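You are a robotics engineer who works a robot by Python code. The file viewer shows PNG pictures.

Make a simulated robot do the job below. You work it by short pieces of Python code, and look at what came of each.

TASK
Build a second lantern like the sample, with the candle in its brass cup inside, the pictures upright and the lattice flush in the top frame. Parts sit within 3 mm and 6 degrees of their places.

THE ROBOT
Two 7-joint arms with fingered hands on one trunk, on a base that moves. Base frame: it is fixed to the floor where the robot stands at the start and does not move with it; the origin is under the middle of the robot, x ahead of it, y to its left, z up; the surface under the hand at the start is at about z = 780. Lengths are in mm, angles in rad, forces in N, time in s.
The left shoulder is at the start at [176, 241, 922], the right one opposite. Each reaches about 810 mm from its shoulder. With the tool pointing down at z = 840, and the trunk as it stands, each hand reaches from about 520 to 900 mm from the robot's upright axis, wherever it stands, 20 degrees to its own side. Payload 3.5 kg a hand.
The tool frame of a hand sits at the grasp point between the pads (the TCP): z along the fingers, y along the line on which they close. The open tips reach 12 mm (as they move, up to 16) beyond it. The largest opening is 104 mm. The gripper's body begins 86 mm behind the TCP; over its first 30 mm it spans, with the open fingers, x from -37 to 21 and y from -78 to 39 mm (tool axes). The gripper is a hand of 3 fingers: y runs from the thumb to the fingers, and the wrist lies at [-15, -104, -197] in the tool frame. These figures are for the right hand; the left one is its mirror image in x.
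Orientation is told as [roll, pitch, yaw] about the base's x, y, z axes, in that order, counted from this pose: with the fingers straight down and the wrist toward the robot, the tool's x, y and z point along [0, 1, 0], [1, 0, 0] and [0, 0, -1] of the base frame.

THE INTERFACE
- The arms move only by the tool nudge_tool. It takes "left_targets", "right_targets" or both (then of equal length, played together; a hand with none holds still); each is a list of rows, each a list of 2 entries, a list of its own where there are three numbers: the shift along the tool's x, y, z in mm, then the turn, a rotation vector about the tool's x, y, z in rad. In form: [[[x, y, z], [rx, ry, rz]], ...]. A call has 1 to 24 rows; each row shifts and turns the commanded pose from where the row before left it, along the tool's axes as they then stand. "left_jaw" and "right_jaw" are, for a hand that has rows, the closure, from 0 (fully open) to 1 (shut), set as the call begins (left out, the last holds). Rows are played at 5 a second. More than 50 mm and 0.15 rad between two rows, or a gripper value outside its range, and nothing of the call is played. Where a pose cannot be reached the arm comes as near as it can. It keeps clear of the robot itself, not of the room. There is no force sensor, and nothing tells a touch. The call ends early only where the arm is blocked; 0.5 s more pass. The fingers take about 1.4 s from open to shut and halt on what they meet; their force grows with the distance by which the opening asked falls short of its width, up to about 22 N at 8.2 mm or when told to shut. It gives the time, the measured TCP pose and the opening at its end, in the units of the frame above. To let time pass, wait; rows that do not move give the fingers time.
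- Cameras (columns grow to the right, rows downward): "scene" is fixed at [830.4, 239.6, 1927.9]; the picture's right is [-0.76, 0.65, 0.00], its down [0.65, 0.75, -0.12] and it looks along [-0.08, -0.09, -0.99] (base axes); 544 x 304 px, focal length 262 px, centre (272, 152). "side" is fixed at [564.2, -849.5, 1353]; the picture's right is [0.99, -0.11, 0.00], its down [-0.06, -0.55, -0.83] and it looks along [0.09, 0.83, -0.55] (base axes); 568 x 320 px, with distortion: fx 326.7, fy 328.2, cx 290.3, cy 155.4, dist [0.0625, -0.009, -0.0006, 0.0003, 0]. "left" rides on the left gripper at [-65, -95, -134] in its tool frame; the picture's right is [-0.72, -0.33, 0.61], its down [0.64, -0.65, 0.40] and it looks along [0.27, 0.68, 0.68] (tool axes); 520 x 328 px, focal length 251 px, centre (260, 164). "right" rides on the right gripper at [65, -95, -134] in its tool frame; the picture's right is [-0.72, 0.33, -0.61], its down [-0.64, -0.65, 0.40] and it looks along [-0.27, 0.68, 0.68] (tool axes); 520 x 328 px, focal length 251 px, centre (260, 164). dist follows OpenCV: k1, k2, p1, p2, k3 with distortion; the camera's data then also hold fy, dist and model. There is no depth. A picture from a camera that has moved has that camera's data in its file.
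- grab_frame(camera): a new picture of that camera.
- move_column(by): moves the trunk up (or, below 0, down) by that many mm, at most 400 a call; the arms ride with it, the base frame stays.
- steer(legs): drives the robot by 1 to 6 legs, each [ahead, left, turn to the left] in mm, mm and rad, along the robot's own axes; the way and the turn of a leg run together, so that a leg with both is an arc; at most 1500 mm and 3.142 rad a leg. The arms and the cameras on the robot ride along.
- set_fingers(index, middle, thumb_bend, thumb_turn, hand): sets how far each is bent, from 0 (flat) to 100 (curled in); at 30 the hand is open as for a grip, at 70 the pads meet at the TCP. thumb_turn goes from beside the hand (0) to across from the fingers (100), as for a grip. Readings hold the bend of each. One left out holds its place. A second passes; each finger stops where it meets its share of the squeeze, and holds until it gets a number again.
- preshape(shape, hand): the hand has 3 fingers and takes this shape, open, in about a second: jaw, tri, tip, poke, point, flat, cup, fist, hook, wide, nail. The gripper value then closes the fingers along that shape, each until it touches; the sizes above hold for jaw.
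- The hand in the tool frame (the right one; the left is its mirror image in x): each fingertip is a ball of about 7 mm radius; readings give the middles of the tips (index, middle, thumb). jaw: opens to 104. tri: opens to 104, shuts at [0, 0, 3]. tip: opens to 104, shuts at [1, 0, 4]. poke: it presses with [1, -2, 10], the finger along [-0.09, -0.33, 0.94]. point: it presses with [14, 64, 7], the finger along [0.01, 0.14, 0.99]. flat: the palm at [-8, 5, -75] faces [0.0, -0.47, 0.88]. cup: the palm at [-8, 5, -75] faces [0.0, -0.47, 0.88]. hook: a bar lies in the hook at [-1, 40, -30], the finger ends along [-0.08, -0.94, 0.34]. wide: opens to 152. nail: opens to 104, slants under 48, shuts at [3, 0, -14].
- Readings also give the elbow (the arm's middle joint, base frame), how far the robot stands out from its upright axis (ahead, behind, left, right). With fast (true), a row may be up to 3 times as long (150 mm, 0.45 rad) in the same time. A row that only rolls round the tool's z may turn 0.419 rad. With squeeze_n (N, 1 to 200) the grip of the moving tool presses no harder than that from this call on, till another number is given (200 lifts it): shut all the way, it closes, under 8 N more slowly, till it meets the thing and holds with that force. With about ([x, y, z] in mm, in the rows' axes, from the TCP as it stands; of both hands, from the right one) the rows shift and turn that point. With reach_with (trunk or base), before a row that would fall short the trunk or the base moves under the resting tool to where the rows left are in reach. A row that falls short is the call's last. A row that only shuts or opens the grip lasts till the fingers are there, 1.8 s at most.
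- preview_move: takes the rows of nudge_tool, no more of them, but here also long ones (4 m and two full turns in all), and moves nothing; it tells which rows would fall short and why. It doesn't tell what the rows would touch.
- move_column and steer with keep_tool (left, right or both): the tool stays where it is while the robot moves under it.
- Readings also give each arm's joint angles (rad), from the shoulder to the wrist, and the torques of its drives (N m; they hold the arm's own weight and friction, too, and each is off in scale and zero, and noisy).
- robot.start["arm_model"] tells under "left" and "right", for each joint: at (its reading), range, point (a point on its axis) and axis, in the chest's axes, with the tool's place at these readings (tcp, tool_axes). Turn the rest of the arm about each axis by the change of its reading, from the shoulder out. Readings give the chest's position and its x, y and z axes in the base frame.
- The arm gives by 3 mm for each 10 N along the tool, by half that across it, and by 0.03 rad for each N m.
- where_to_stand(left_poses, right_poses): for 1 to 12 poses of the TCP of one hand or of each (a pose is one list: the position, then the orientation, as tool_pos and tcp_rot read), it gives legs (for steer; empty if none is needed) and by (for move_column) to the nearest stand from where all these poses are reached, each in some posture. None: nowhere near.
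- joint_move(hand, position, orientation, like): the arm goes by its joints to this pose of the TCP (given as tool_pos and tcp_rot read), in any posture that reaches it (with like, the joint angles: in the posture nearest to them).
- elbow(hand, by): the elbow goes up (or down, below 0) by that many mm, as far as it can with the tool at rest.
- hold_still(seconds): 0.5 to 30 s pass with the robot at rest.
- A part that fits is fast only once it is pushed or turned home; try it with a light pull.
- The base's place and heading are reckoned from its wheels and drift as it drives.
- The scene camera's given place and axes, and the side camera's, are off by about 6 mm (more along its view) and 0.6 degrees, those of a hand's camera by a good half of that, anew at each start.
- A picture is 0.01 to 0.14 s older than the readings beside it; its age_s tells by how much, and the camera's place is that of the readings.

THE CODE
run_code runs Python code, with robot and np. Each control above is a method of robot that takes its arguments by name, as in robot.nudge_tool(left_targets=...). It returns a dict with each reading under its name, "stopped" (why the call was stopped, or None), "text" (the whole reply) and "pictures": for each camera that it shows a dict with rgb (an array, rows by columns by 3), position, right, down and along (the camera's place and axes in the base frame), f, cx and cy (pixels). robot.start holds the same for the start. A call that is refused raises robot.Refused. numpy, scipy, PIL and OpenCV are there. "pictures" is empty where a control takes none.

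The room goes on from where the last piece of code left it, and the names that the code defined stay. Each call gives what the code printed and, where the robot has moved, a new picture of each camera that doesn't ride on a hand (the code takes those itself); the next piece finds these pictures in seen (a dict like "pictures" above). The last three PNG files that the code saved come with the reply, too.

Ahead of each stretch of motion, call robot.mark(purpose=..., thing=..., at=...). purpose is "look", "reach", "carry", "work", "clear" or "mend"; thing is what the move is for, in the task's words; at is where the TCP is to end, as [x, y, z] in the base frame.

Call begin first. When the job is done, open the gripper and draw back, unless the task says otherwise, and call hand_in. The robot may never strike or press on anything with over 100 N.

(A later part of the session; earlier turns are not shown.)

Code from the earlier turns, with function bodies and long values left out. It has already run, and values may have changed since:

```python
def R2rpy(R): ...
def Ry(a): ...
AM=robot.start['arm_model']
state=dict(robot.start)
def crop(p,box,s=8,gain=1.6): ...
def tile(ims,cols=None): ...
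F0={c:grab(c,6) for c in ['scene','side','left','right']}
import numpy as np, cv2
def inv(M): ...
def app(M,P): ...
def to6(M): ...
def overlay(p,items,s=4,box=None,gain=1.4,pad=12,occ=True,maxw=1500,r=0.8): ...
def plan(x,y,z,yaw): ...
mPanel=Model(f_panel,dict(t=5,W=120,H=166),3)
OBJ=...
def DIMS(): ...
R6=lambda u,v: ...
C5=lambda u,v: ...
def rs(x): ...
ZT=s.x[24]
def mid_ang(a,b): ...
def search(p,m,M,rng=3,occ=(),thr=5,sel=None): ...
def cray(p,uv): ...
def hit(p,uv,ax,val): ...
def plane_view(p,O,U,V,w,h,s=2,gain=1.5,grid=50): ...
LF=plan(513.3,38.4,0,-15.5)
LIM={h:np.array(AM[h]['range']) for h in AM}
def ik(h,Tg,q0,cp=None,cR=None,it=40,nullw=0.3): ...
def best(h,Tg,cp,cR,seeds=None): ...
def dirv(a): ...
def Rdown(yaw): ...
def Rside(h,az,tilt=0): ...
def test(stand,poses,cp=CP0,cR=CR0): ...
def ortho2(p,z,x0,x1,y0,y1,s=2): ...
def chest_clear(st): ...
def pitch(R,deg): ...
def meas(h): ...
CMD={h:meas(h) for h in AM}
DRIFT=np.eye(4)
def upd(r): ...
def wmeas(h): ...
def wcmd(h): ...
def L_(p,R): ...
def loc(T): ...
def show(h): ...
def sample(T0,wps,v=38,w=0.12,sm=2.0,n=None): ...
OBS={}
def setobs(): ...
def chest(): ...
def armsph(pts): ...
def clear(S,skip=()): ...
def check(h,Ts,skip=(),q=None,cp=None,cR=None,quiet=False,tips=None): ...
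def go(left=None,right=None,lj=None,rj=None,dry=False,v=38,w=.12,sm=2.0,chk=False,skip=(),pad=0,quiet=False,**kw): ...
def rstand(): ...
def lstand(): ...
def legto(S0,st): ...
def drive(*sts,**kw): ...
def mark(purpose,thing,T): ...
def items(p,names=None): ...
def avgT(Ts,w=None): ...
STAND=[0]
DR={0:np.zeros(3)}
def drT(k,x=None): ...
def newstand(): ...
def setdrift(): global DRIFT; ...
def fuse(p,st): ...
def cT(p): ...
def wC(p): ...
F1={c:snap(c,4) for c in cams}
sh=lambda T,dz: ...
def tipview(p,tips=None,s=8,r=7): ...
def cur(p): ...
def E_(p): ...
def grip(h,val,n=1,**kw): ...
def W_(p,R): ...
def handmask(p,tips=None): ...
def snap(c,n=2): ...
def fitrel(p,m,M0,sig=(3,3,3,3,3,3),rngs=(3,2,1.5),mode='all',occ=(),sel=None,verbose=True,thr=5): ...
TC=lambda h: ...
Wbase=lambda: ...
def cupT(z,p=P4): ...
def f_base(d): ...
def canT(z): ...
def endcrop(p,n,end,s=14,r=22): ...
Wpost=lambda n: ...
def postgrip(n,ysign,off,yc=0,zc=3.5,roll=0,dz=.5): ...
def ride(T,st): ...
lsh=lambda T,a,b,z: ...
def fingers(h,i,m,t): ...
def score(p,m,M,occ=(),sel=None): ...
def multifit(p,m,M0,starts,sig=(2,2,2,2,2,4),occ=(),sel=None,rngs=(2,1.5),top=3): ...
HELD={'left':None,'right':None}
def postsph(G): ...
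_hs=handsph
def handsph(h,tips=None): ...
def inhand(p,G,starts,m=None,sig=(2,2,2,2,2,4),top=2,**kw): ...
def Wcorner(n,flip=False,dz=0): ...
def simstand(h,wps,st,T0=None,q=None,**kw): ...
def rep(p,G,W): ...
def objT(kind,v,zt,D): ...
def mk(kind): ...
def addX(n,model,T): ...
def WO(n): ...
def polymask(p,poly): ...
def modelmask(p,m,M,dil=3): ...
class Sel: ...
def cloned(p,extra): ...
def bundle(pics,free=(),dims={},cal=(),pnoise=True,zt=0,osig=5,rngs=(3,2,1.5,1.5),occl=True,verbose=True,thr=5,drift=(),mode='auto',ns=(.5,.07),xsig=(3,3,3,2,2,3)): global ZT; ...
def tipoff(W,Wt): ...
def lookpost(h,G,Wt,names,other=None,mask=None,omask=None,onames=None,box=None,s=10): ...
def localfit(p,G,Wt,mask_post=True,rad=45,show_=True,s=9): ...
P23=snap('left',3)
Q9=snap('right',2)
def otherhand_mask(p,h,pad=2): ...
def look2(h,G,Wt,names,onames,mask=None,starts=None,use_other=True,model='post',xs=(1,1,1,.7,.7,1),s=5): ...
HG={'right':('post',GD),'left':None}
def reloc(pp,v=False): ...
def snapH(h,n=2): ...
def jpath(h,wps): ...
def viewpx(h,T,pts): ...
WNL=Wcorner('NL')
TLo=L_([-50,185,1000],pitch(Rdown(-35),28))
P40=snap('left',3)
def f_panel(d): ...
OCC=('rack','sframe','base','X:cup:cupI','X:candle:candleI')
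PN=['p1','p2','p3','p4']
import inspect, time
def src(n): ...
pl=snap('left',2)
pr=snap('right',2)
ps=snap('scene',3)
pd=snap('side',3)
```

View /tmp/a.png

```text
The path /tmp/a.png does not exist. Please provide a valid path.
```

```python
print(state['stands out'], state['trunk travel left (down, up)'], state['chest position'])
def rawpose(T):
    X=inv(DRIFT)@T; return [float(a) for a in np.r_[X[:3,3],R2rpy(X[:3,:3])]]
def wts(left=None,right=None):
    a={}
    if left: a['left_poses']=[rawpose(T) for T in left]
    if right: a['right_poses']=[rawpose(T) for T in right]
    r=robot.where_to_stand(**a); S=rstand()
    if r.get('legs') is None: print('none',r['text'][:200]); return
    for l in r['legs']: S=S@plan(l[0],l[1],0,np.degrees(l[2]))
    T=loc(S); print('stand',np.r_[T[:2,3],np.degrees(np.arctan2(T[1,0],T[0,0]))],'by',r['by']); return r
PK={n:L_(list(loc(WO(n))[:2,3])+[940],Rdown(-11.5)) for n in['p1','p2','p3','p4']}
INS={'far':([64,0],0),'near':([-64,0],0),'left':([0,64],90),'right':([0,-64],90)}
IP={k:[L_(p+[z],Rdown(y)) for z in(1150,959)] for k,(p,y) in INS.items()}
for k in IP:
    print(k); wts(right=IP[k]); wts(right=IP[k]+[PK['p1']]); wts(right=IP[k]+[PK['p4']])
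r=wts(right=sum(IP.values(),[])); print(r and r['text'])
r=wts(right=sum(IP.values(),[])+[PK['p1'],PK['p4']])
print(LIM['right'])
```

```text
[673.0, 240.0, 592.0, 361.0] [-25.0, 729.0] [-12.9, 175.7, 930.6]
far
stand [-449.16  121.1    -9.74] by 100.0
stand [-375.24  108.41   -9.74] by 100.0
stand [-339.36 -126.03   20.29] by 100.0
near
stand [-535.76   59.86   -9.74] by 100.0
stand [-436.48  195.02    5.28] by 0.0
stand [-352.04 -199.95   50.25] by 200.0
left
stand [-375.24  108.41   -9.74] by 100.0
stand [-375.24  108.41   -9.74] by 100.0
stand [-339.36 -126.03   20.29] by 100.0
right
stand [-387.92   34.49   -9.74] by 100.0
stand [-375.24  108.41   -9.74] by 100.0
stand [-339.36 -126.03   20.29] by 100.0
stand [-449.16  121.1    -9.74] by 300.0
legs: [[225.0, 150.0, 0.0]]
by: 300.0
stand [-413.28 -113.35   20.29] by 100.0
[[-1.15  2.97]
 [-0.4   2.57]
 [-2.57  2.57]
 [ 0.03  2.51]
 [-2.86  2.86]
 [-2.01  2.01]
 [-3.    3.  ]]
at 129 s; pictures: scene, side
```

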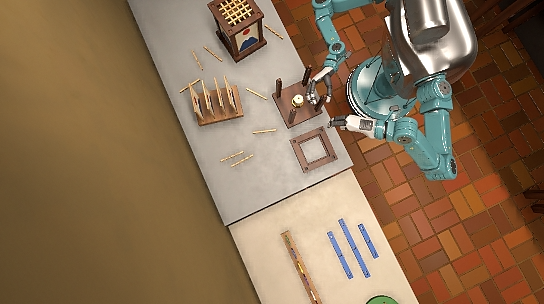

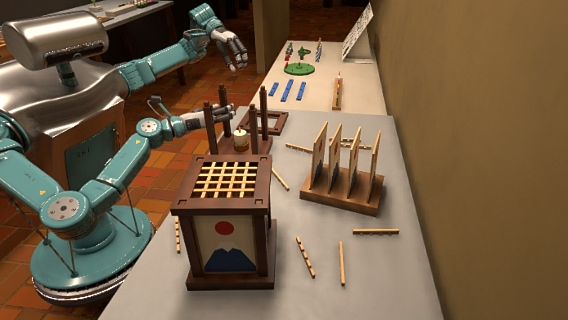

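```python
T0=wcmd('right'); T1=lsh(T0,-2,0,15); T2=lsh(T0,-3,0,125)
go(right=[(T1,12),(T2,25)],dry=True,skip=())
mark('clear','corner post',T2)
go(right=[(T1,12),(T2,25)])
pl=snap('left',2); crop(pl,(200,0,520,328),3).save('a.png')
```

```text
right 8 rows ikerr 0 margin (np.float64(0.45), 7, 0) q [ 1.84  0.21 -1.05  1.91  0.38 -0.92  2.39] elb [-276. -342.  882.] {('candle', 'hand'): (30, 0, 14), ('NR', 'hand'): (8, 0, 0), ('NL', 'hand'): (9, 0, 20)}
arm-arm 93.0
every row is in reach
right at [ -77.49   61.07 1036.  ] rpy [ 87.49  -6.13 -14.89] err(tool) [-0.13  0.08 -1.25 -0.1  -0.08  0.05] open 41.4 q [ 1.94  0.26 -1.15  1.92  0.38 -0.88  2.52] elb [-280. -356.  909.]
at 131 s; pictures: scene, side, a.png
```

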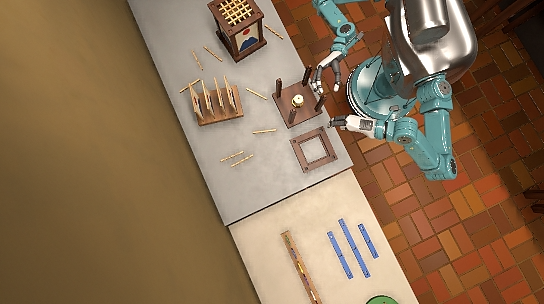

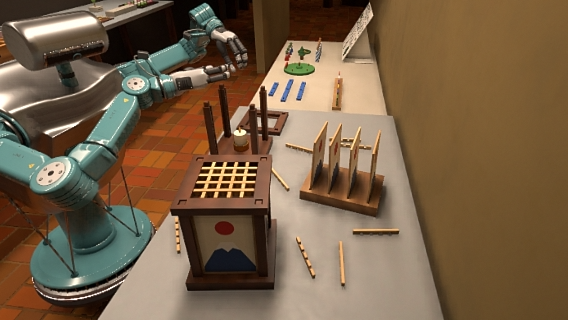

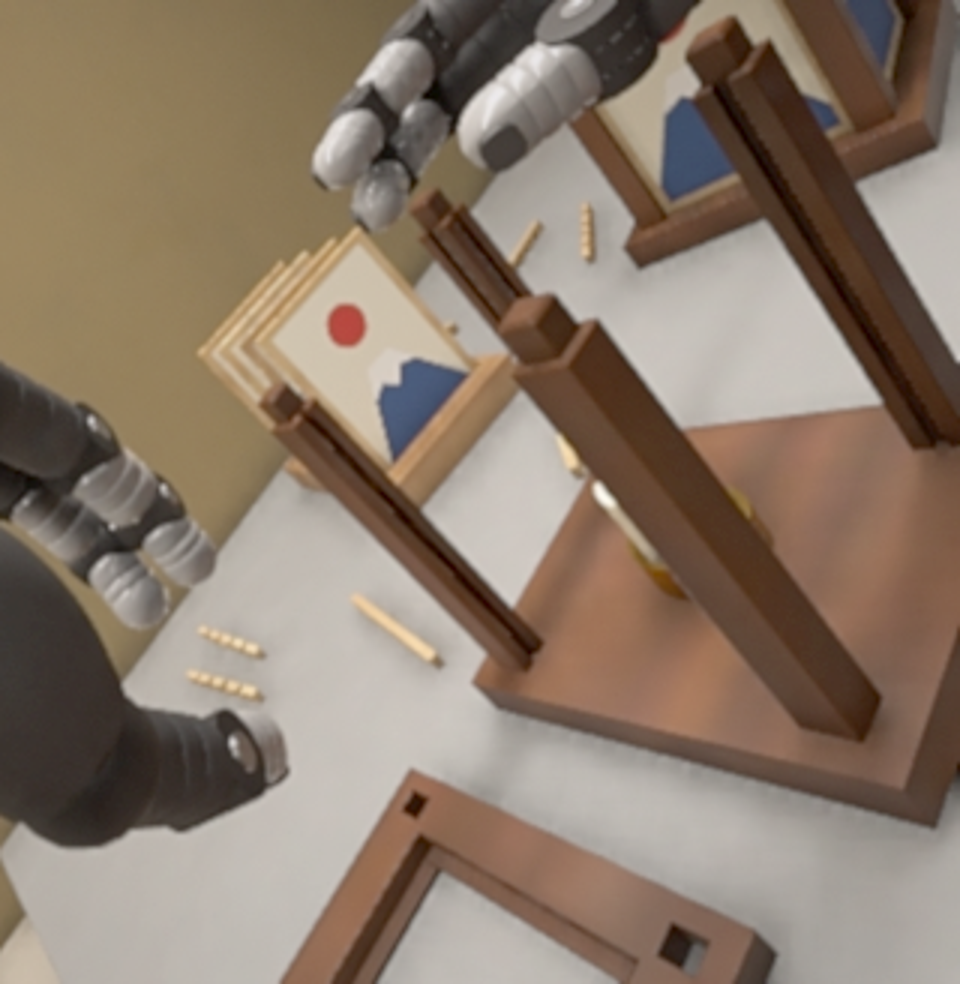

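```python
mark('reach','picture panel',PK['p1'])
r=upd(robot.move_column(by=220,keep_tool='both'))
print(r['text'][:300])
for h in AM: CMD[h]=meas(h)
cp,cR=chest(); S=rstand(); print(app(inv(S),cp), inv(S)[:3,:3]@cR, state['trunk travel left (down, up)'], state['stands out'], lstand())
show('left'); show('right'); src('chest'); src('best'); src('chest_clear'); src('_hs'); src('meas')
```

```text
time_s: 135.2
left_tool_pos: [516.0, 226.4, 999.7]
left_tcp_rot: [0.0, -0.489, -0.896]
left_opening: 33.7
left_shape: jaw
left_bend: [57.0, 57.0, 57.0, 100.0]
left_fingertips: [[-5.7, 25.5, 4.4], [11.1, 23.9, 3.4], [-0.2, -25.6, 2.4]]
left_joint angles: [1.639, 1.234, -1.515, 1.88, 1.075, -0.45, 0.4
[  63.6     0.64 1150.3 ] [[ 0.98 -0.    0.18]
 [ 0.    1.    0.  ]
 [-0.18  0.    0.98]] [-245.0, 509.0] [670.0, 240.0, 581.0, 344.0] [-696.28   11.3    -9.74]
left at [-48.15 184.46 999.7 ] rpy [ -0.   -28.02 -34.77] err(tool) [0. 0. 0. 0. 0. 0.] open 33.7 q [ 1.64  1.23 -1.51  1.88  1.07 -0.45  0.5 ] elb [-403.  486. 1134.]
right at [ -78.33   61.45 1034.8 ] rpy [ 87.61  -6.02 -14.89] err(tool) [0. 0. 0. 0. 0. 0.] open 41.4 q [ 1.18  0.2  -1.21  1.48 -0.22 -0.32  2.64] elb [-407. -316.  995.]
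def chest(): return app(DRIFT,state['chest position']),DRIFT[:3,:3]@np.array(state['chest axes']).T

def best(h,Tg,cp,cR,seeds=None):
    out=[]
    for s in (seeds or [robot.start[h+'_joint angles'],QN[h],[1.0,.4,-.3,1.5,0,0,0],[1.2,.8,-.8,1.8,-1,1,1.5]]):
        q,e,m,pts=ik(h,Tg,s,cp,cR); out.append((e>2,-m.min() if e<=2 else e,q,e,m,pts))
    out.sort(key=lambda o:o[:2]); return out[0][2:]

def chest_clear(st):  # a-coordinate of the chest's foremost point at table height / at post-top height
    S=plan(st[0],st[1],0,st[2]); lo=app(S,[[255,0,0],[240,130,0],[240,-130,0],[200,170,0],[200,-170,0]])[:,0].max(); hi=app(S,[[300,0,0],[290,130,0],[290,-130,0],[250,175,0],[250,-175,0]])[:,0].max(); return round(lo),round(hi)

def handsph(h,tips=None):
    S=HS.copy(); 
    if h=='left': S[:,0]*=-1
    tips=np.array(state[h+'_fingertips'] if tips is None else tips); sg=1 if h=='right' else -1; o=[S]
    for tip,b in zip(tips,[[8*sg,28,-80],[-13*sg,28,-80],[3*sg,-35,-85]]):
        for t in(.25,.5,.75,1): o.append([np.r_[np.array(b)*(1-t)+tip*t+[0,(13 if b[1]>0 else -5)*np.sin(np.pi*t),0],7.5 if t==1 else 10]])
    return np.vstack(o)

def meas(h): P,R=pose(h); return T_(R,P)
at 135 s; pictures: scene, side
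```

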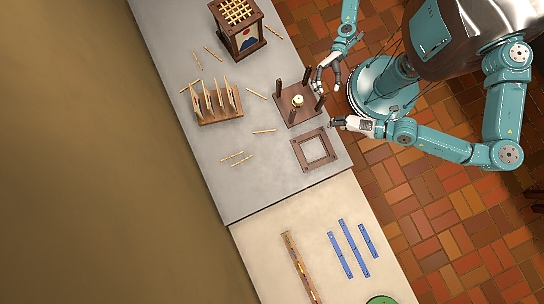

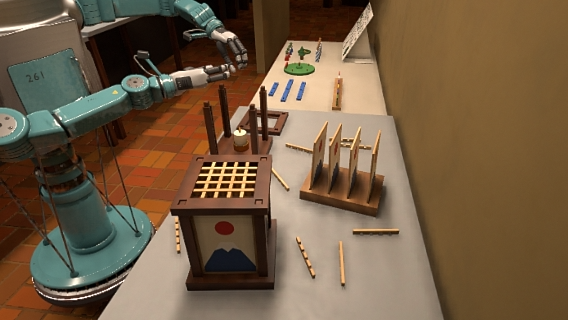

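```python
CP1=app(inv(rstand()),chest()[0]); CR1=inv(rstand())[:3,:3]@chest()[1]
BODY=[(np.array([15,0,-70]),np.array([140,175,180])),(np.array([15,0,235]),np.array([115,130,105]))]
def bodyclear(S,cp,cR):
    q=(S[:,:3]-cp)@cR; o=1e9
    for c,hf in BODY:
        d=np.abs(q-c)-hf; o=min(o,(np.linalg.norm(np.maximum(d,0),axis=1)+np.minimum(d.max(1),0)-S[:,3]).min())
    return o
tipsC=np.array([[6,9,4],[-11,9,4],[0,-9,3]])
def evalst(st,poses,h='right',cp=None,cR=None,v=False,q0=None):
    cp=CP1 if cp is None else cp; cR=CR1 if cR is None else cR
    S=LF@plan(st[0],st[1],0,st[2]); c=app(S,cp); R=S[:3,:3]@cR; H=_hs(h,tipsC*[1 if h=='right' else -1,1,1]); out=[]
    for n,T in poses:
        q,e,m,pts=ik(h,T,q0 or [1.2,.8,-.8,1.6,0,0,0],c,R,it=30)
        if e>2: q,e,m,pts=best(h,T,c,R)
        A=armsph(pts); bc=bodyclear(np.vstack([np.c_[app(T,H[:,:3]),H[:,3]],A[1:4]]),c,R); cl=clear(A); sc=min(cl['sample'].min(),cl['table'].min(),min(cl[k].min() for k in('FR','FL','NR','NL')))
        out.append((e,m.min(),bc,sc))
        if v: print('%-8s e %.0f m %.2f j%d body %.0f obs %.0f'%(n,e,m.min(),m.argmin()+1,bc,sc),q,'elb',app(inv(LF),pts[3]).round(0))
    o=np.array(out); return o[:,0].max(),o[:,1].min(),o[:,2].min(),o[:,3].min()
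poses=[('p1',PK['p1']),('p4',PK['p4']),('p4up',sh(PK['p4'],60))]+[(k+str(i),T) for k in IP for i,T in enumerate(IP[k])]
res=[]
for a in(-440,-400,-360):
  for b in(-160,-100,-40):
    for hd in(5,15,25,35):
        res.append(((a,b,hd),evalst((a,b,hd),poses)))
for st,r in res:
    if r[0]<8: print(st,np.round(r,2))
```

```text
(-440, -160, 25) [ 5.63  0.12 10.58 20.41]
(-440, -160, 35) [ 0.    0.18 12.56 21.26]
(-440, -100, 25) [ 0.    0.17 -3.87 43.43]
(-440, -100, 35) [  0.     0.03 -11.91  20.03]
(-400, -160, 25) [  0.     0.13 -12.13   4.63]
(-400, -160, 35) [  0.     0.06 -13.12   0.26]
(-400, -100, 15) [  0.     0.14 -36.94   8.03]
(-400, -100, 25) [  0.     0.11 -36.86   6.53]
(-400, -40, 15) [  0.     0.06 -52.25  16.82]
(-360, -160, 15) [  0.     0.09 -59.66 -12.46]
(-360, -160, 25) [  0.     0.09 -47.56 -25.03]
(-360, -100, 5) [  0.     0.14 -83.6  -34.55]
(-360, -100, 15) [  0.     0.07 -74.97  -9.57]
(-360, -40, 5) [  0.     0.12 -88.77 -14.64]
(-360, -40, 15) [  0.     0.02 -90.28  -2.04]
at 135 s; pictures: none, as the robot has not moved
```

```python
def chestat(dz):
    # waist pivot rises and the bow shrinks linearly with height (guess from two readings)
    z=1150.3+dz; b=max(0,10.3-dz*(26-10.3)/219); return np.array([357*np.sin(np.radians(b)),.5,z]),Ry(b)
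evalst((-440,-130,28),poses,v=True)
for dz in(70,140):
    cp,cR=chestat(dz); print('dz',dz)
    for a in(-420,-380,-340):
      for b in(-160,-100,-40):
        for hd in(10,20,30,40):
            r=evalst((a,b,hd),poses,cp=cp,cR=cR)
            if r[0]<3 and r[2]>0: print((a,b,hd),np.round(r,2))
```

```text
p1       e 0 m 0.17 j6 body 140 obs 50 [ 0.95  0.05  0.03  1.62 -0.37 -1.83  0.44] elb [ -42. -207.  952.]
p4       e 0 m 0.64 j6 body 217 obs 41 [ 1.38  0.26 -0.12  0.72 -0.12 -1.36  0.54] elb [  31. -235. 1069.]
p4up     e 0 m 0.56 j6 body 216 obs 69 [ 1.51  0.28 -0.19  0.69 -0.06 -1.45  0.53] elb [  39. -236. 1105.]
far0     e 0 m 0.38 j6 body 95 obs 229 [ 2.52  0.44 -1.84  1.78  1.62 -1.63  1.72] elb [ -20. -294. 1340.]
far1     e 0 m 0.47 j6 body 103 obs 143 [ 2.11  0.45 -1.94  2.02  1.2  -1.53  2.06] elb [  34. -272. 1238.]
near0    e 0 m 0.31 j6 body 5 obs 245 [ 2.64  0.31 -1.7   2.01  1.85 -1.7   2.06] elb [ -58. -271. 1375.]
near1    e 0 m 0.25 j4 body 19 obs 160 [ 2.27  0.18 -1.95  2.26  1.42 -1.56  2.52] elb [  -5. -201. 1287.]
left0    e 0 m 0.77 j6 body 127 obs 182 [ 2.14  0.55 -1.41  1.7   1.87 -1.23  0.16] elb [  30. -304. 1254.]
left1    e 0 m 0.57 j4 body 137 obs 73 [ 1.67  0.63 -1.45  1.94  1.39 -1.04  0.26] elb [  48. -317. 1131.]
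right0   e 0 m 0.51 j4 body 80 obs 178 [ 2.19  0.96 -1.4   2.01  2.01 -1.29  0.07] elb [   9. -425. 1236.]
right1   e 0 m 0.25 j4 body 82 obs 83 [ 1.69  1.08 -1.47  2.26  1.52 -0.98  0.11] elb [  12. -448. 1141.]
dz 70
(-420, -160, 30) [ 0.    0.08 38.55 27.12]
(-380, -160, 30) [ 0.    0.04 10.39 20.47]
dz 140
at 135 s; pictures: none, as the robot has not moved
```

```python
def simseq(st,h,T0,q,legs,cp=None,cR=None,held=None):
    cp=CP1 if cp is None else cp; cR=CR1 if cR is None else cR
    S=LF@plan(st[0],st[1],0,st[2]); c=app(S,cp); R=S[:3,:3]@cR; H=_hs(h,tipsC*[1 if h=='right' else -1,1,1]); q=np.array(q)
    for n,wps in legs:
        em=0;mm=(9,0);bc=1e9;sc=1e9;ez=1e9
        for T in sample(T0,wps):
            q,e,m,pts=ik(h,T,q,c,R,it=10,nullw=.15); A=armsph(pts); cl=clear(A); em=max(em,e); mm=min(mm,(round(m.min(),2),m.argmin()+1))
            bc=min(bc,bodyclear(np.vstack([np.c_[app(T,H[:,:3]),H[:,3]],A[1:4]]),c,R)); sc=min(sc,min(v.min() for v in cl.values())); ez=min(ez,pts[3][2])
        T0=T; print('%-8s e %.0f m %.2f j%d body %.0f obs %.0f'%(n,em,mm[0],mm[1],bc,sc),q,'elb',app(inv(LF),pts[3]).round(0))
    return q
def tryst(st):
    print('== stand',st); A1=sh(PK['p1'],140); X=ride(A1,st); print('ride',loc(X)[:3,3])
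    q=simseq(lstand(),'right',wcmd('right'),state['right_joint angles'],[('pre',[X])])
    legs=[]
    for p,k in(('p1','far'),('p2','right'),('p3','left'),('p4','near')):
        legs+=[(p,[sh(PK[p],70),PK[p]]),(k+'0',[sh(PK[p],60),lsh(PK[p],-60,30,200),sh(IP[k][0],15),IP[k][0]]),(k+'1',[IP[k][1]]),('up',[sh(IP[k][1],70)])]
    simseq(st,'right',A1,q,legs)
    print(evalst(st,[('obs',TLo)],'left',v=True,q0=state['left_joint angles']))
tryst((-440,-130,28)); tryst((-430,-90,22))
```

```text
== stand (-440, -130, 28)
ride [-144.29 -408.28 1080.  ]
pre      e 0 m 0.41 j7 body 136 obs 175 [ 2.19  0.77 -1.81  1.52  1.25 -1.55  1.39] elb [-473. -462. 1243.]
p1       e 0 m 0.47 j6 body 197 obs 127 [ 1.95  0.8  -1.9   1.62  1.05 -1.36  1.6 ] elb [  39. -371. 1185.]
far0     e 0 m 0.28 j6 body 99 obs 130 [ 2.48  0.44 -1.79  1.78  1.59 -1.67  1.72] elb [ -14. -293. 1331.]
far1     e 0 m 0.36 j6 body 91 obs 147 [ 2.18  0.43 -2.02  2.02  1.24 -1.47  2.09] elb [  27. -268. 1255.]
up       e 0 m 0.47 j6 body 91 obs 155 [ 2.3   0.46 -1.92  1.98  1.39 -1.53  1.96] elb [  14. -283. 1287.]
p2       e 0 m 0.48 j6 body 95 obs 134 [ 1.99  0.75 -1.98  1.43  1.12 -1.24  1.49] elb [  41. -357. 1192.]
right0   e 0 m 0.40 j6 body 80 obs 136 [ 2.19  0.96 -1.39  2.01  2.01 -1.29  0.07] elb [   9. -425. 1235.]
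right1   e 0 m 0.25 j4 body 63 obs 100 [ 1.82  1.09 -1.62  2.26  1.54 -0.92  0.11] elb [  12. -448. 1158.]
up       e 0 m 0.26 j4 body 71 obs 103 [ 1.95  1.07 -1.51  2.22  1.74 -1.06  0.1 ] elb [  11. -445. 1183.]
p3       e 0 m 0.30 j4 body 74 obs 97 [ 1.79  0.7  -1.7   1.14  1.04 -1.25  1.24] elb [  47. -338. 1155.]
left0    e 0 m 0.39 j6 body 127 obs 101 [ 2.09  0.55 -1.35  1.7   1.82 -1.28  0.17] elb [  33. -300. 1244.]
left1    e 0 m 0.57 j4 body 117 obs 94 [ 1.77  0.64 -1.56  1.94  1.43 -0.95  0.28] elb [  49. -318. 1152.]
up       e 0 m 0.57 j4 body 124 obs 99 [ 1.89  0.62 -1.48  1.9   1.59 -1.07  0.24] elb [  46. -316. 1186.]
p4       e 0 m 0.61 j4 body 127 obs 90 [ 1.76  0.55 -1.65  0.72  1.1  -1.13  0.99] elb [  49. -292. 1147.]
near0    e 0 m 0.22 j6 body 6 obs 95 [ 2.63  0.31 -1.69  2.01  1.84 -1.72  2.07] elb [ -55. -270. 1373.]
near1    e 0 m 0.25 j4 body 7 obs 164 [ 2.32  0.15 -1.99  2.26  1.44 -1.5   2.53] elb [ -15. -199. 1301.]
up       e 0 m 0.25 j4 body 7 obs 172 [ 2.45  0.23 -1.86  2.22  1.62 -1.56  2.36] elb [ -27. -231. 1334.]
obs      e 0 m 0.42 j4 body 132 obs 299 [ 1.68  1.06 -1.57  2.09  1.67 -0.41 -0.17] elb [-446.  423. 1135.]
(np.float64(7.303317627454102e-13), np.float64(0.41840319161953454), np.float64(132.43114970635122), np.float64(298.8394056456861))
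== stand (-430, -90, 22)
ride [-133.   -377.04 1080.  ]
pre      e 0 m 0.41 j7 body 136 obs 175 [ 2.21  0.71 -1.84  1.52  1.28 -1.49  1.36] elb [-464. -451. 1250.]
p1       e 0 m 0.53 j6 body 187 obs 130 [ 1.96  0.75 -1.91  1.62  1.06 -1.32  1.57] elb [  26. -364. 1188.]
far0     e 0 m 0.32 j6 body 85 obs 133 [ 2.47  0.44 -1.74  1.83  1.6  -1.65  1.69] elb [ -23. -294. 1332.]
far1     e 0 m 0.38 j6 body 82 obs 147 [ 2.18  0.41 -2.    2.07  1.21 -1.45  2.07] elb [  20. -270. 1255.]
up       e 0 m 0.45 j4 body 82 obs 155 [ 2.3   0.44 -1.89  2.03  1.38 -1.51  1.94] elb [   5. -284. 1288.]
p2       e 0 m 0.49 j4 body 86 obs 134 [ 1.97  0.69 -1.97  1.42  1.13 -1.21  1.45] elb [  29. -349. 1192.]
right0   e 0 m 0.43 j6 body 77 obs 136 [ 2.17  0.94 -1.36  2.01  2.05 -1.3   0.  ] elb [ -10. -423. 1234.]
right1   e 0 m 0.25 j4 body 59 obs 100 [ 1.8   1.06 -1.59  2.26  1.59 -0.93  0.02] elb [ -10. -447. 1155.]
up       e 0 m 0.25 j4 body 66 obs 103 [ 1.93  1.04 -1.48  2.22  1.79 -1.06  0.01] elb [  -9. -444. 1181.]
p3       e 0 m 0.30 j4 body 69 obs 96 [ 1.79  0.63 -1.69  1.12  1.04 -1.22  1.2 ] elb [  37. -328. 1154.]
left0    e 0 m 0.42 j6 body 111 obs 101 [ 2.07  0.52 -1.31  1.74  1.85 -1.28  0.14] elb [  24. -300. 1242.]
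left1    e 0 m 0.54 j4 body 100 obs 91 [ 1.75  0.61 -1.55  1.98  1.45 -0.96  0.23] elb [  38. -319. 1149.]
up       e 0 m 0.54 j4 body 108 obs 96 [ 1.87  0.59 -1.45  1.94  1.62 -1.07  0.2 ] elb [  36. -316. 1184.]
p4       e 0 m 0.57 j4 body 111 obs 91 [ 1.75  0.46 -1.63  0.67  1.12 -1.1   0.92] elb [  40. -276. 1146.]
near0    e 0 m 0.24 j6 body -12 obs 96 [ 2.62  0.32 -1.62  2.07  1.84 -1.7   2.05] elb [ -61. -272. 1373.]
near1    e 0 m 0.18 j4 body -17 obs 164 [ 2.32  0.14 -1.96  2.33  1.41 -1.5   2.52] elb [ -16. -199. 1302.]
up       e 0 m 0.19 j4 body -16 obs 172 [ 2.45  0.23 -1.81  2.29  1.6  -1.55  2.35] elb [ -31. -233. 1336.]
obs      e 0 m 0.20 j4 body 88 obs 304 [ 1.64  1.2  -1.54  2.31  1.25 -0.43  0.28] elb [-420.  467. 1133.]
(np.float64(4.655648260148361e-13), np.float64(0.20125186596108824), np.float64(87.66380513960169), np.float64(303.62760144949243))
at 135 s; pictures: none, as the robot has not moved
```

```python
ST=(-455,-138,29)
tryst(ST)
A1=sh(PK['p1'],130); X=ride(A1,ST)
go(right=[X],dry=True)
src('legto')
```

```text
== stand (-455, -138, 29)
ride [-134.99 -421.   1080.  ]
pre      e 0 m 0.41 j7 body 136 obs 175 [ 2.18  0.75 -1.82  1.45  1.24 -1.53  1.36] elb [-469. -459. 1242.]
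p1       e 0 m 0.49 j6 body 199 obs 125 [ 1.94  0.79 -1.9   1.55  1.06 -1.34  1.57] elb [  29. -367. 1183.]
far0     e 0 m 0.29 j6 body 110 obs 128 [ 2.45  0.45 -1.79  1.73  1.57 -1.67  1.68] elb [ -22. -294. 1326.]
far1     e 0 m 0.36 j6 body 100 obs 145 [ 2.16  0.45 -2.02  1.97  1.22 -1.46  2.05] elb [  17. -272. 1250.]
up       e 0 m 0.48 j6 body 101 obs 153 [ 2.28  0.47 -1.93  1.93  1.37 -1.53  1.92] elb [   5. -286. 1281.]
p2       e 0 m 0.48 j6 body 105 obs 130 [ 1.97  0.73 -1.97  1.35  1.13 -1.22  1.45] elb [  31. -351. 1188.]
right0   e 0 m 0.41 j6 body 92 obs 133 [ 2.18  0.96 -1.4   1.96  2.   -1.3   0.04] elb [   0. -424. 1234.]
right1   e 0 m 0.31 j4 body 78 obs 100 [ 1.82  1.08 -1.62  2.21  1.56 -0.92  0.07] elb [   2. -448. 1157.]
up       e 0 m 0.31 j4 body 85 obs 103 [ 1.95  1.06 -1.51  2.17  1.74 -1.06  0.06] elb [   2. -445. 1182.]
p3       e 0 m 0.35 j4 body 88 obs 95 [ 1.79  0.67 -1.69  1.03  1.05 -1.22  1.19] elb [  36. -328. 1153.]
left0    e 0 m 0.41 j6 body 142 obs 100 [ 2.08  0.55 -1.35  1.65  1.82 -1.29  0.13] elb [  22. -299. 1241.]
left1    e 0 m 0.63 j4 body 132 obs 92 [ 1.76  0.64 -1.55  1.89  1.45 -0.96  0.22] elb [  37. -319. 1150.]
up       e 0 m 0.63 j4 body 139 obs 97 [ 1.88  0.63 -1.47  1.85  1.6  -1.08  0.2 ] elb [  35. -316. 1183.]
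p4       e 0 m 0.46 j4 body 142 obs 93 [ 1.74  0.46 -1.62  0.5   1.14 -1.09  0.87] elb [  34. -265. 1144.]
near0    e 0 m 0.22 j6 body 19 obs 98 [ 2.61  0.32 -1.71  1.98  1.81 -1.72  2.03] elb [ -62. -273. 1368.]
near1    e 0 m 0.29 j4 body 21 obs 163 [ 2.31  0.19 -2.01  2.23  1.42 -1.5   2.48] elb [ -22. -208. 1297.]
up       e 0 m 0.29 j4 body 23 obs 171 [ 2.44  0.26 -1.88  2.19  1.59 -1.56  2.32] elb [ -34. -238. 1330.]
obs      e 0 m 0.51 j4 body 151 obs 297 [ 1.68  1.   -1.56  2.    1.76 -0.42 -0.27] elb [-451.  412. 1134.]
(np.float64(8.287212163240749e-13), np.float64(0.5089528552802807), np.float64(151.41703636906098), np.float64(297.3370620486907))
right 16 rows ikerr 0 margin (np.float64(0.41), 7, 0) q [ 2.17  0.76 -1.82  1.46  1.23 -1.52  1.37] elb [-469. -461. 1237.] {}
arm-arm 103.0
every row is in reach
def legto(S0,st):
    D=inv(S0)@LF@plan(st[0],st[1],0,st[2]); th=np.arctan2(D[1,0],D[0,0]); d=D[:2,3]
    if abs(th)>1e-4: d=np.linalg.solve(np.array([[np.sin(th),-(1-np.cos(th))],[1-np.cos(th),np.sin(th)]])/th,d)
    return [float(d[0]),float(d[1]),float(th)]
at 135 s; pictures: scene, side
```

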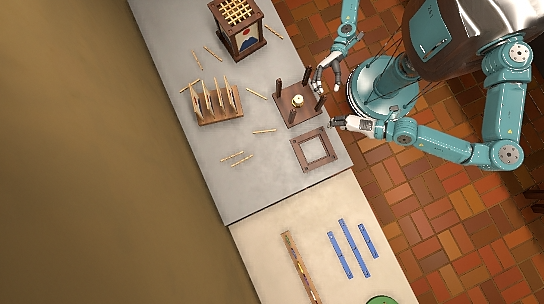

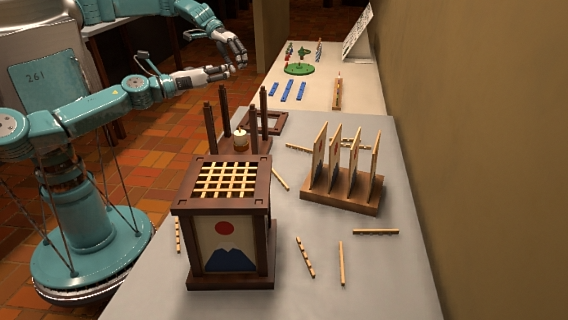

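```python
ST=(-450,-138,29); X=ride(A1,ST)
mark('reach','picture panel',PK['p1'])
go(right=[X],rj=0.77)
print(state['right_shape'],state['right_fingertips'])
S1=snap('right',4); S1l=snap('left',3)
crop(S1,(0,0,520,328),2.8).save('a.png')
```

```text
right at [-138.65 -419.09 1072.6 ] rpy [  0.23   0.17 -50.13] err(tool) [-0.6   1.09 -2.6   0.17  0.23 -0.11] open 25.7 q [ 2.22  0.75 -1.89  1.48  1.27 -1.49  1.39] elb [-474. -458. 1248.]
jaw [[5.7, 18.9, 4.0], [-10.7, 18.5, 4.4], [-0.3, -19.8, 3.1]]
at 139 s; pictures: scene, side, a.png
```

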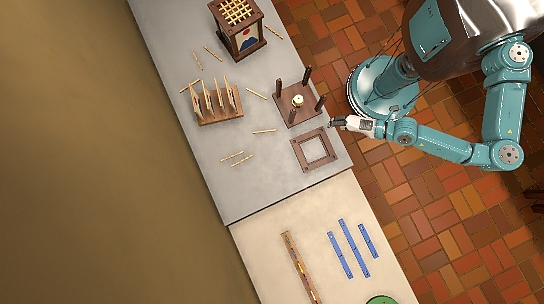

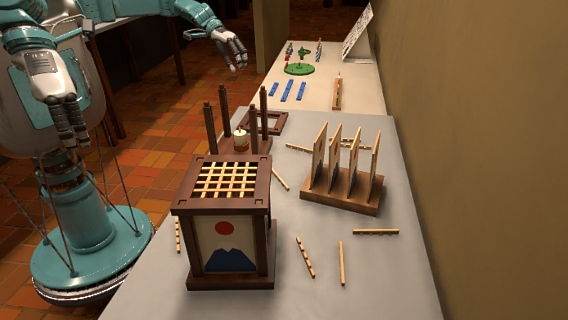

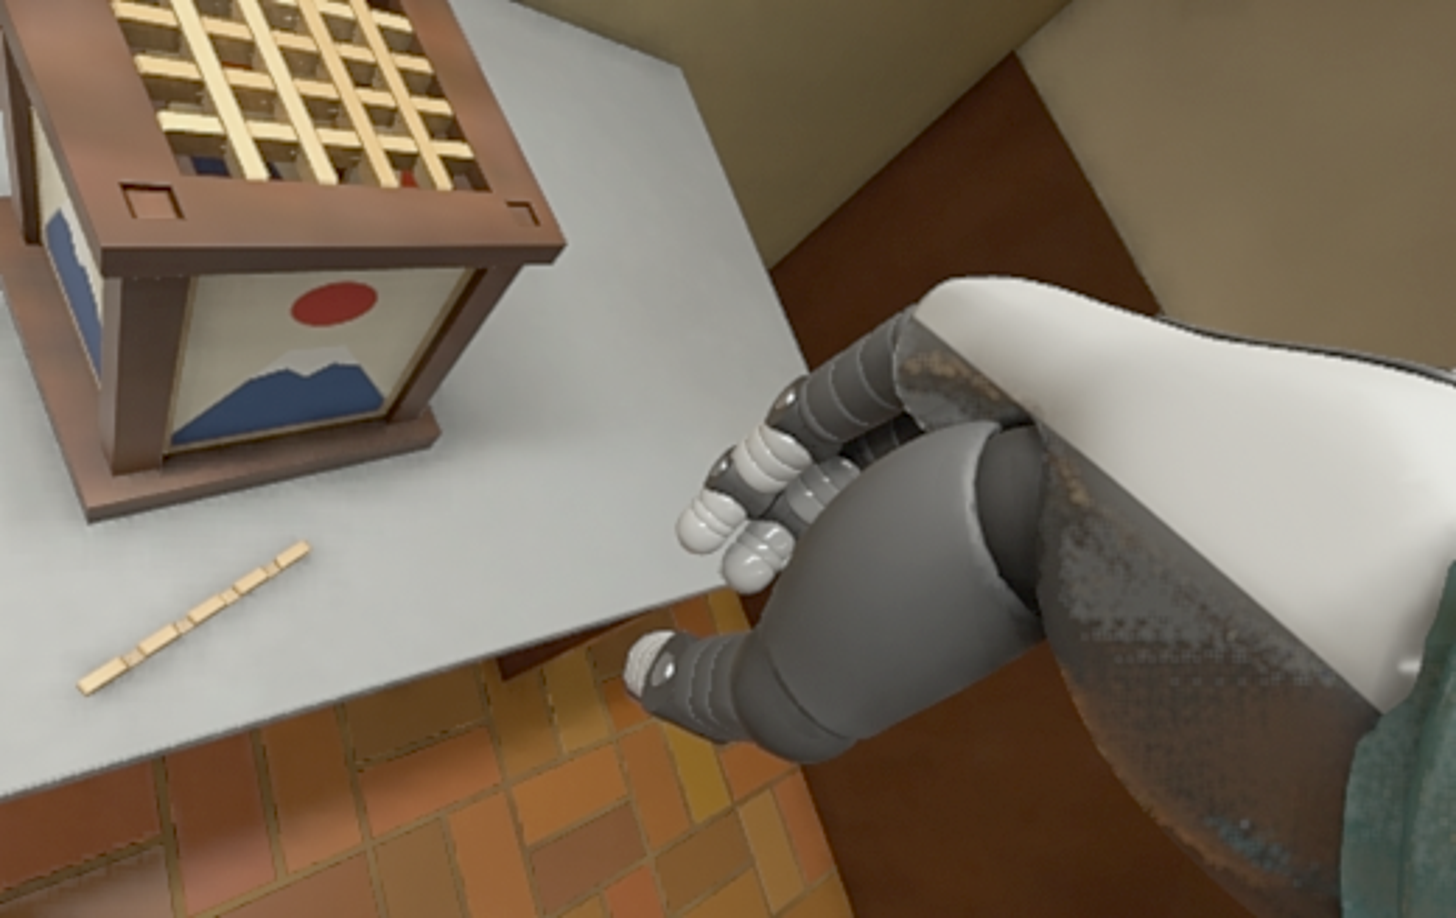

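```python
r=drive(ST,keep_tool='left'); newstand()
show('left'); show('right')
R1=snap('right',4); R1l=snap('left',3)
tile([overlay(R1l,items(R1l,['base','FR','FL','NR','NL','frame']),1.5,box=(0,0,520,328)),overlay(R1,items(R1,['rack','p1','p2','p3','p4']),1.5,box=(0,0,520,328))]).save('a.png')
crop(R1,(0,0,520,328),2.8).save('b.png')
```

```text
stand [-450.37 -140.6    29.8 ] t 145.1
left at [ -50.08  184.3  1000.8 ] rpy [ -0.17 -28.02 -34.2 ] err(tool) [0. 0. 0. 0. 0. 0.] open 33.7 q [ 1.62  1.   -1.5   2.02  1.71 -0.45 -0.24] elb [-451.  410. 1129.]
right at [ 254.58 -118.51 1072.8 ] rpy [  0.11   0.17 -10.65] err(tool) [0. 0. 0. 0. 0. 0.] open 25.7 q [ 2.21  0.75 -1.89  1.48  1.27 -1.49  1.39] elb [  23. -362. 1250.]
at 145 s; pictures: scene, side, a.png, b.png
```

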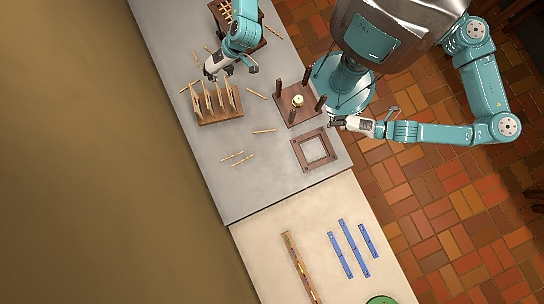

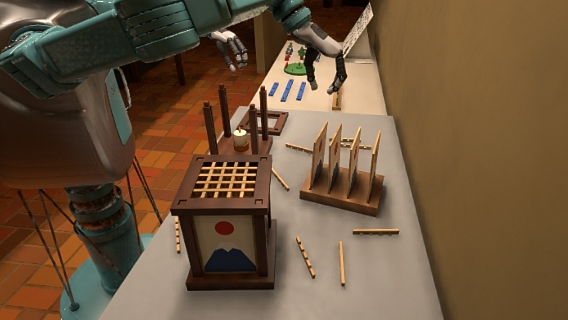

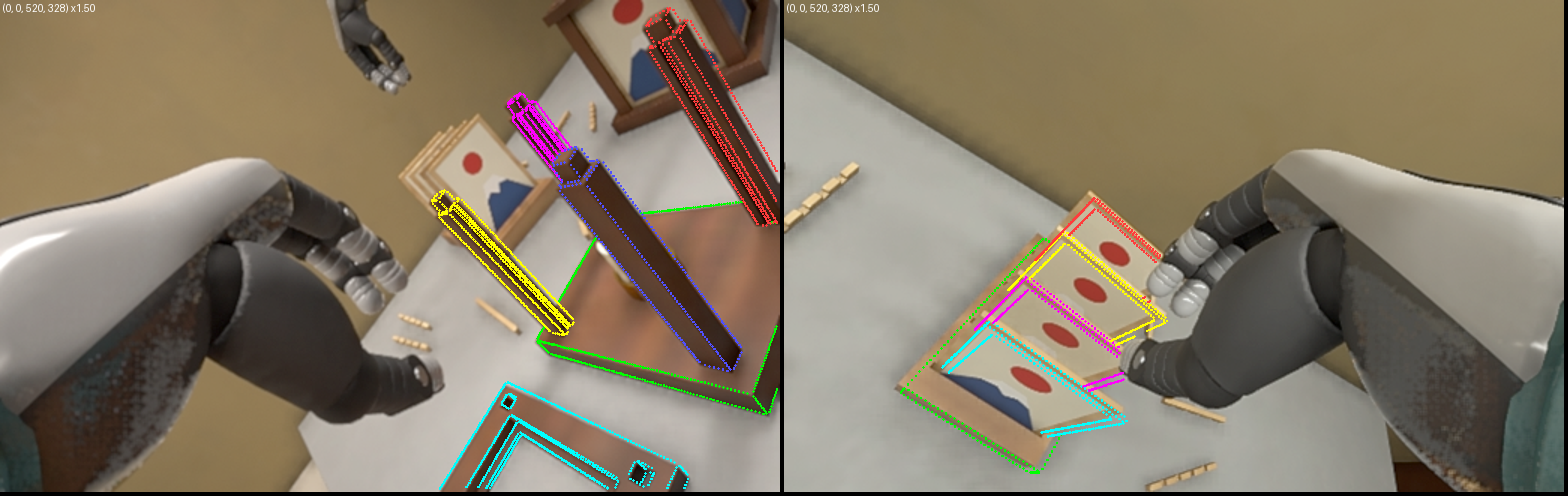

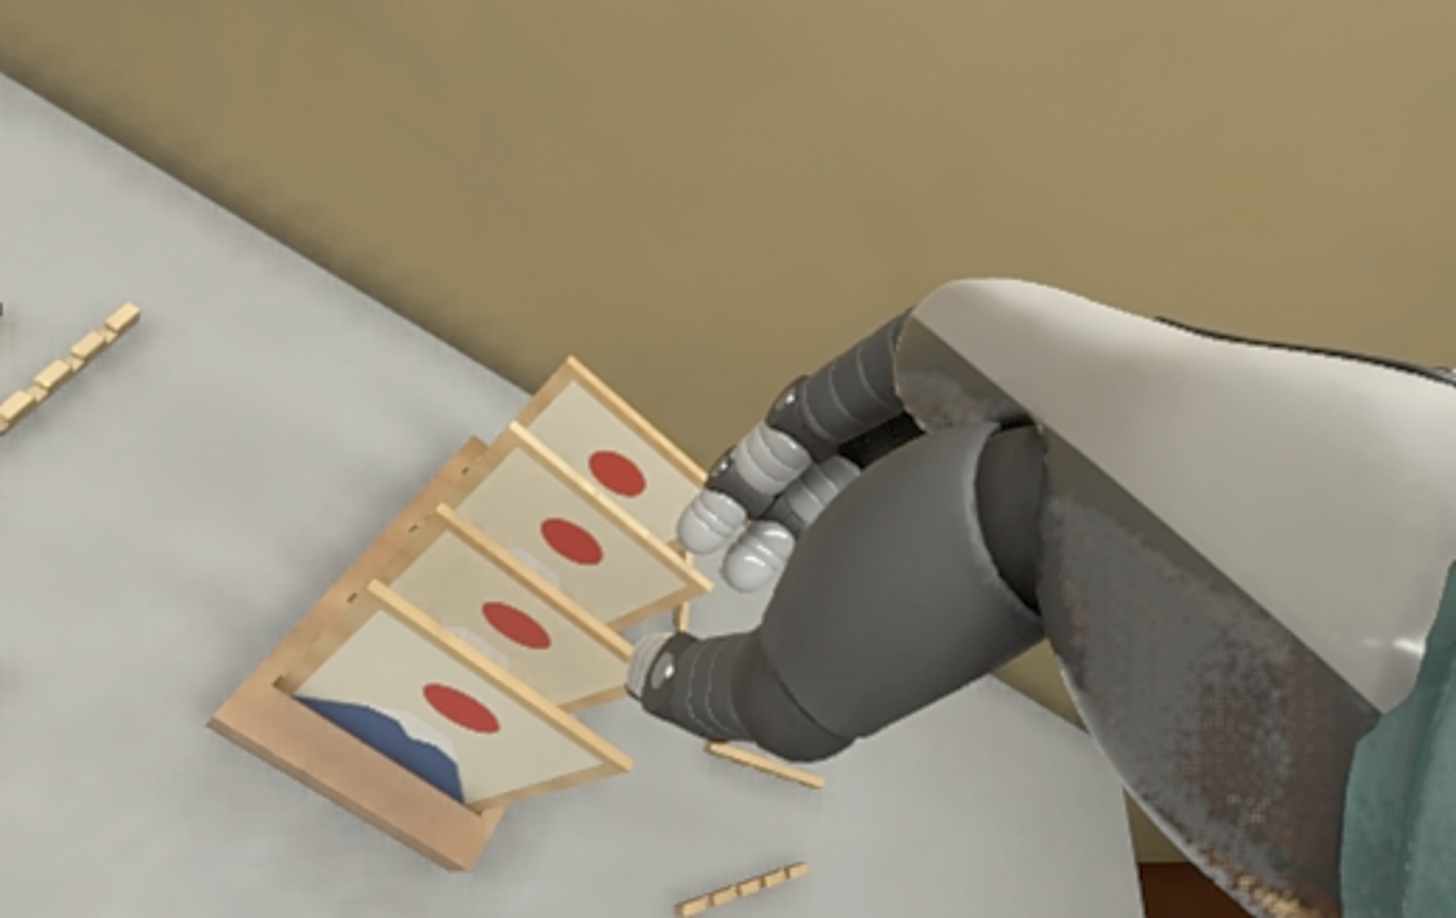

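```python
reloc([(R1l,['base','FR','FL','NR','NL','frame']),(R1,['s1','s4','s5','s6','s7','rack'])])
print(DR[STAND[0]], lstand()); show('left'); show('right')
PN=['p1','p2','p3','p4']
old=[F0['right'],F1['right'],P23,Q9]
tile([overlay(p,items(p,PN),3) for p in old+[R1,R1l]],3).save('b.png')
print(OCC if len(str(OCC))<500 else list(OCC))
```

```text
fit 314:0.11 267:0.20 459:0.23 389:0.16 264:0.10 515:0.18 0 0 68:0.31 147:0.12 191:0.19 160:0.09
('dr', 8) [ 2.33 -0.03  0.34]; ('n', 0) [ 0.38  0.63 -0.06 -0.05 -0.06  0.03]; ('n', 1) [ 0.03  0.15  0.45 -0.02  0.02  0.04]
[ 2.33 -0.03  0.34] [-452.76 -137.76   29.08]
left at [ -48.4   182.06 1000.8 ] rpy [ -0.17 -28.02 -34.92] err(tool) [0. 0. 0. 0. 0. 0.] open 33.7 q [ 1.62  1.   -1.5   2.02  1.71 -0.45 -0.24] elb [-447.  412. 1129.]
right at [ 252.42 -124.57 1072.8 ] rpy [  0.11   0.17 -11.37] err(tool) [0. 0. 0. 0. 0. 0.] open 25.7 q [ 2.21  0.75 -1.89  1.48  1.27 -1.49  1.39] elb [  18. -365. 1250.]
('rack', 'sframe', 'base', 'X:cup:cupI', 'X:candle:candleI')
at 145 s; pictures: a.png, b.png
```

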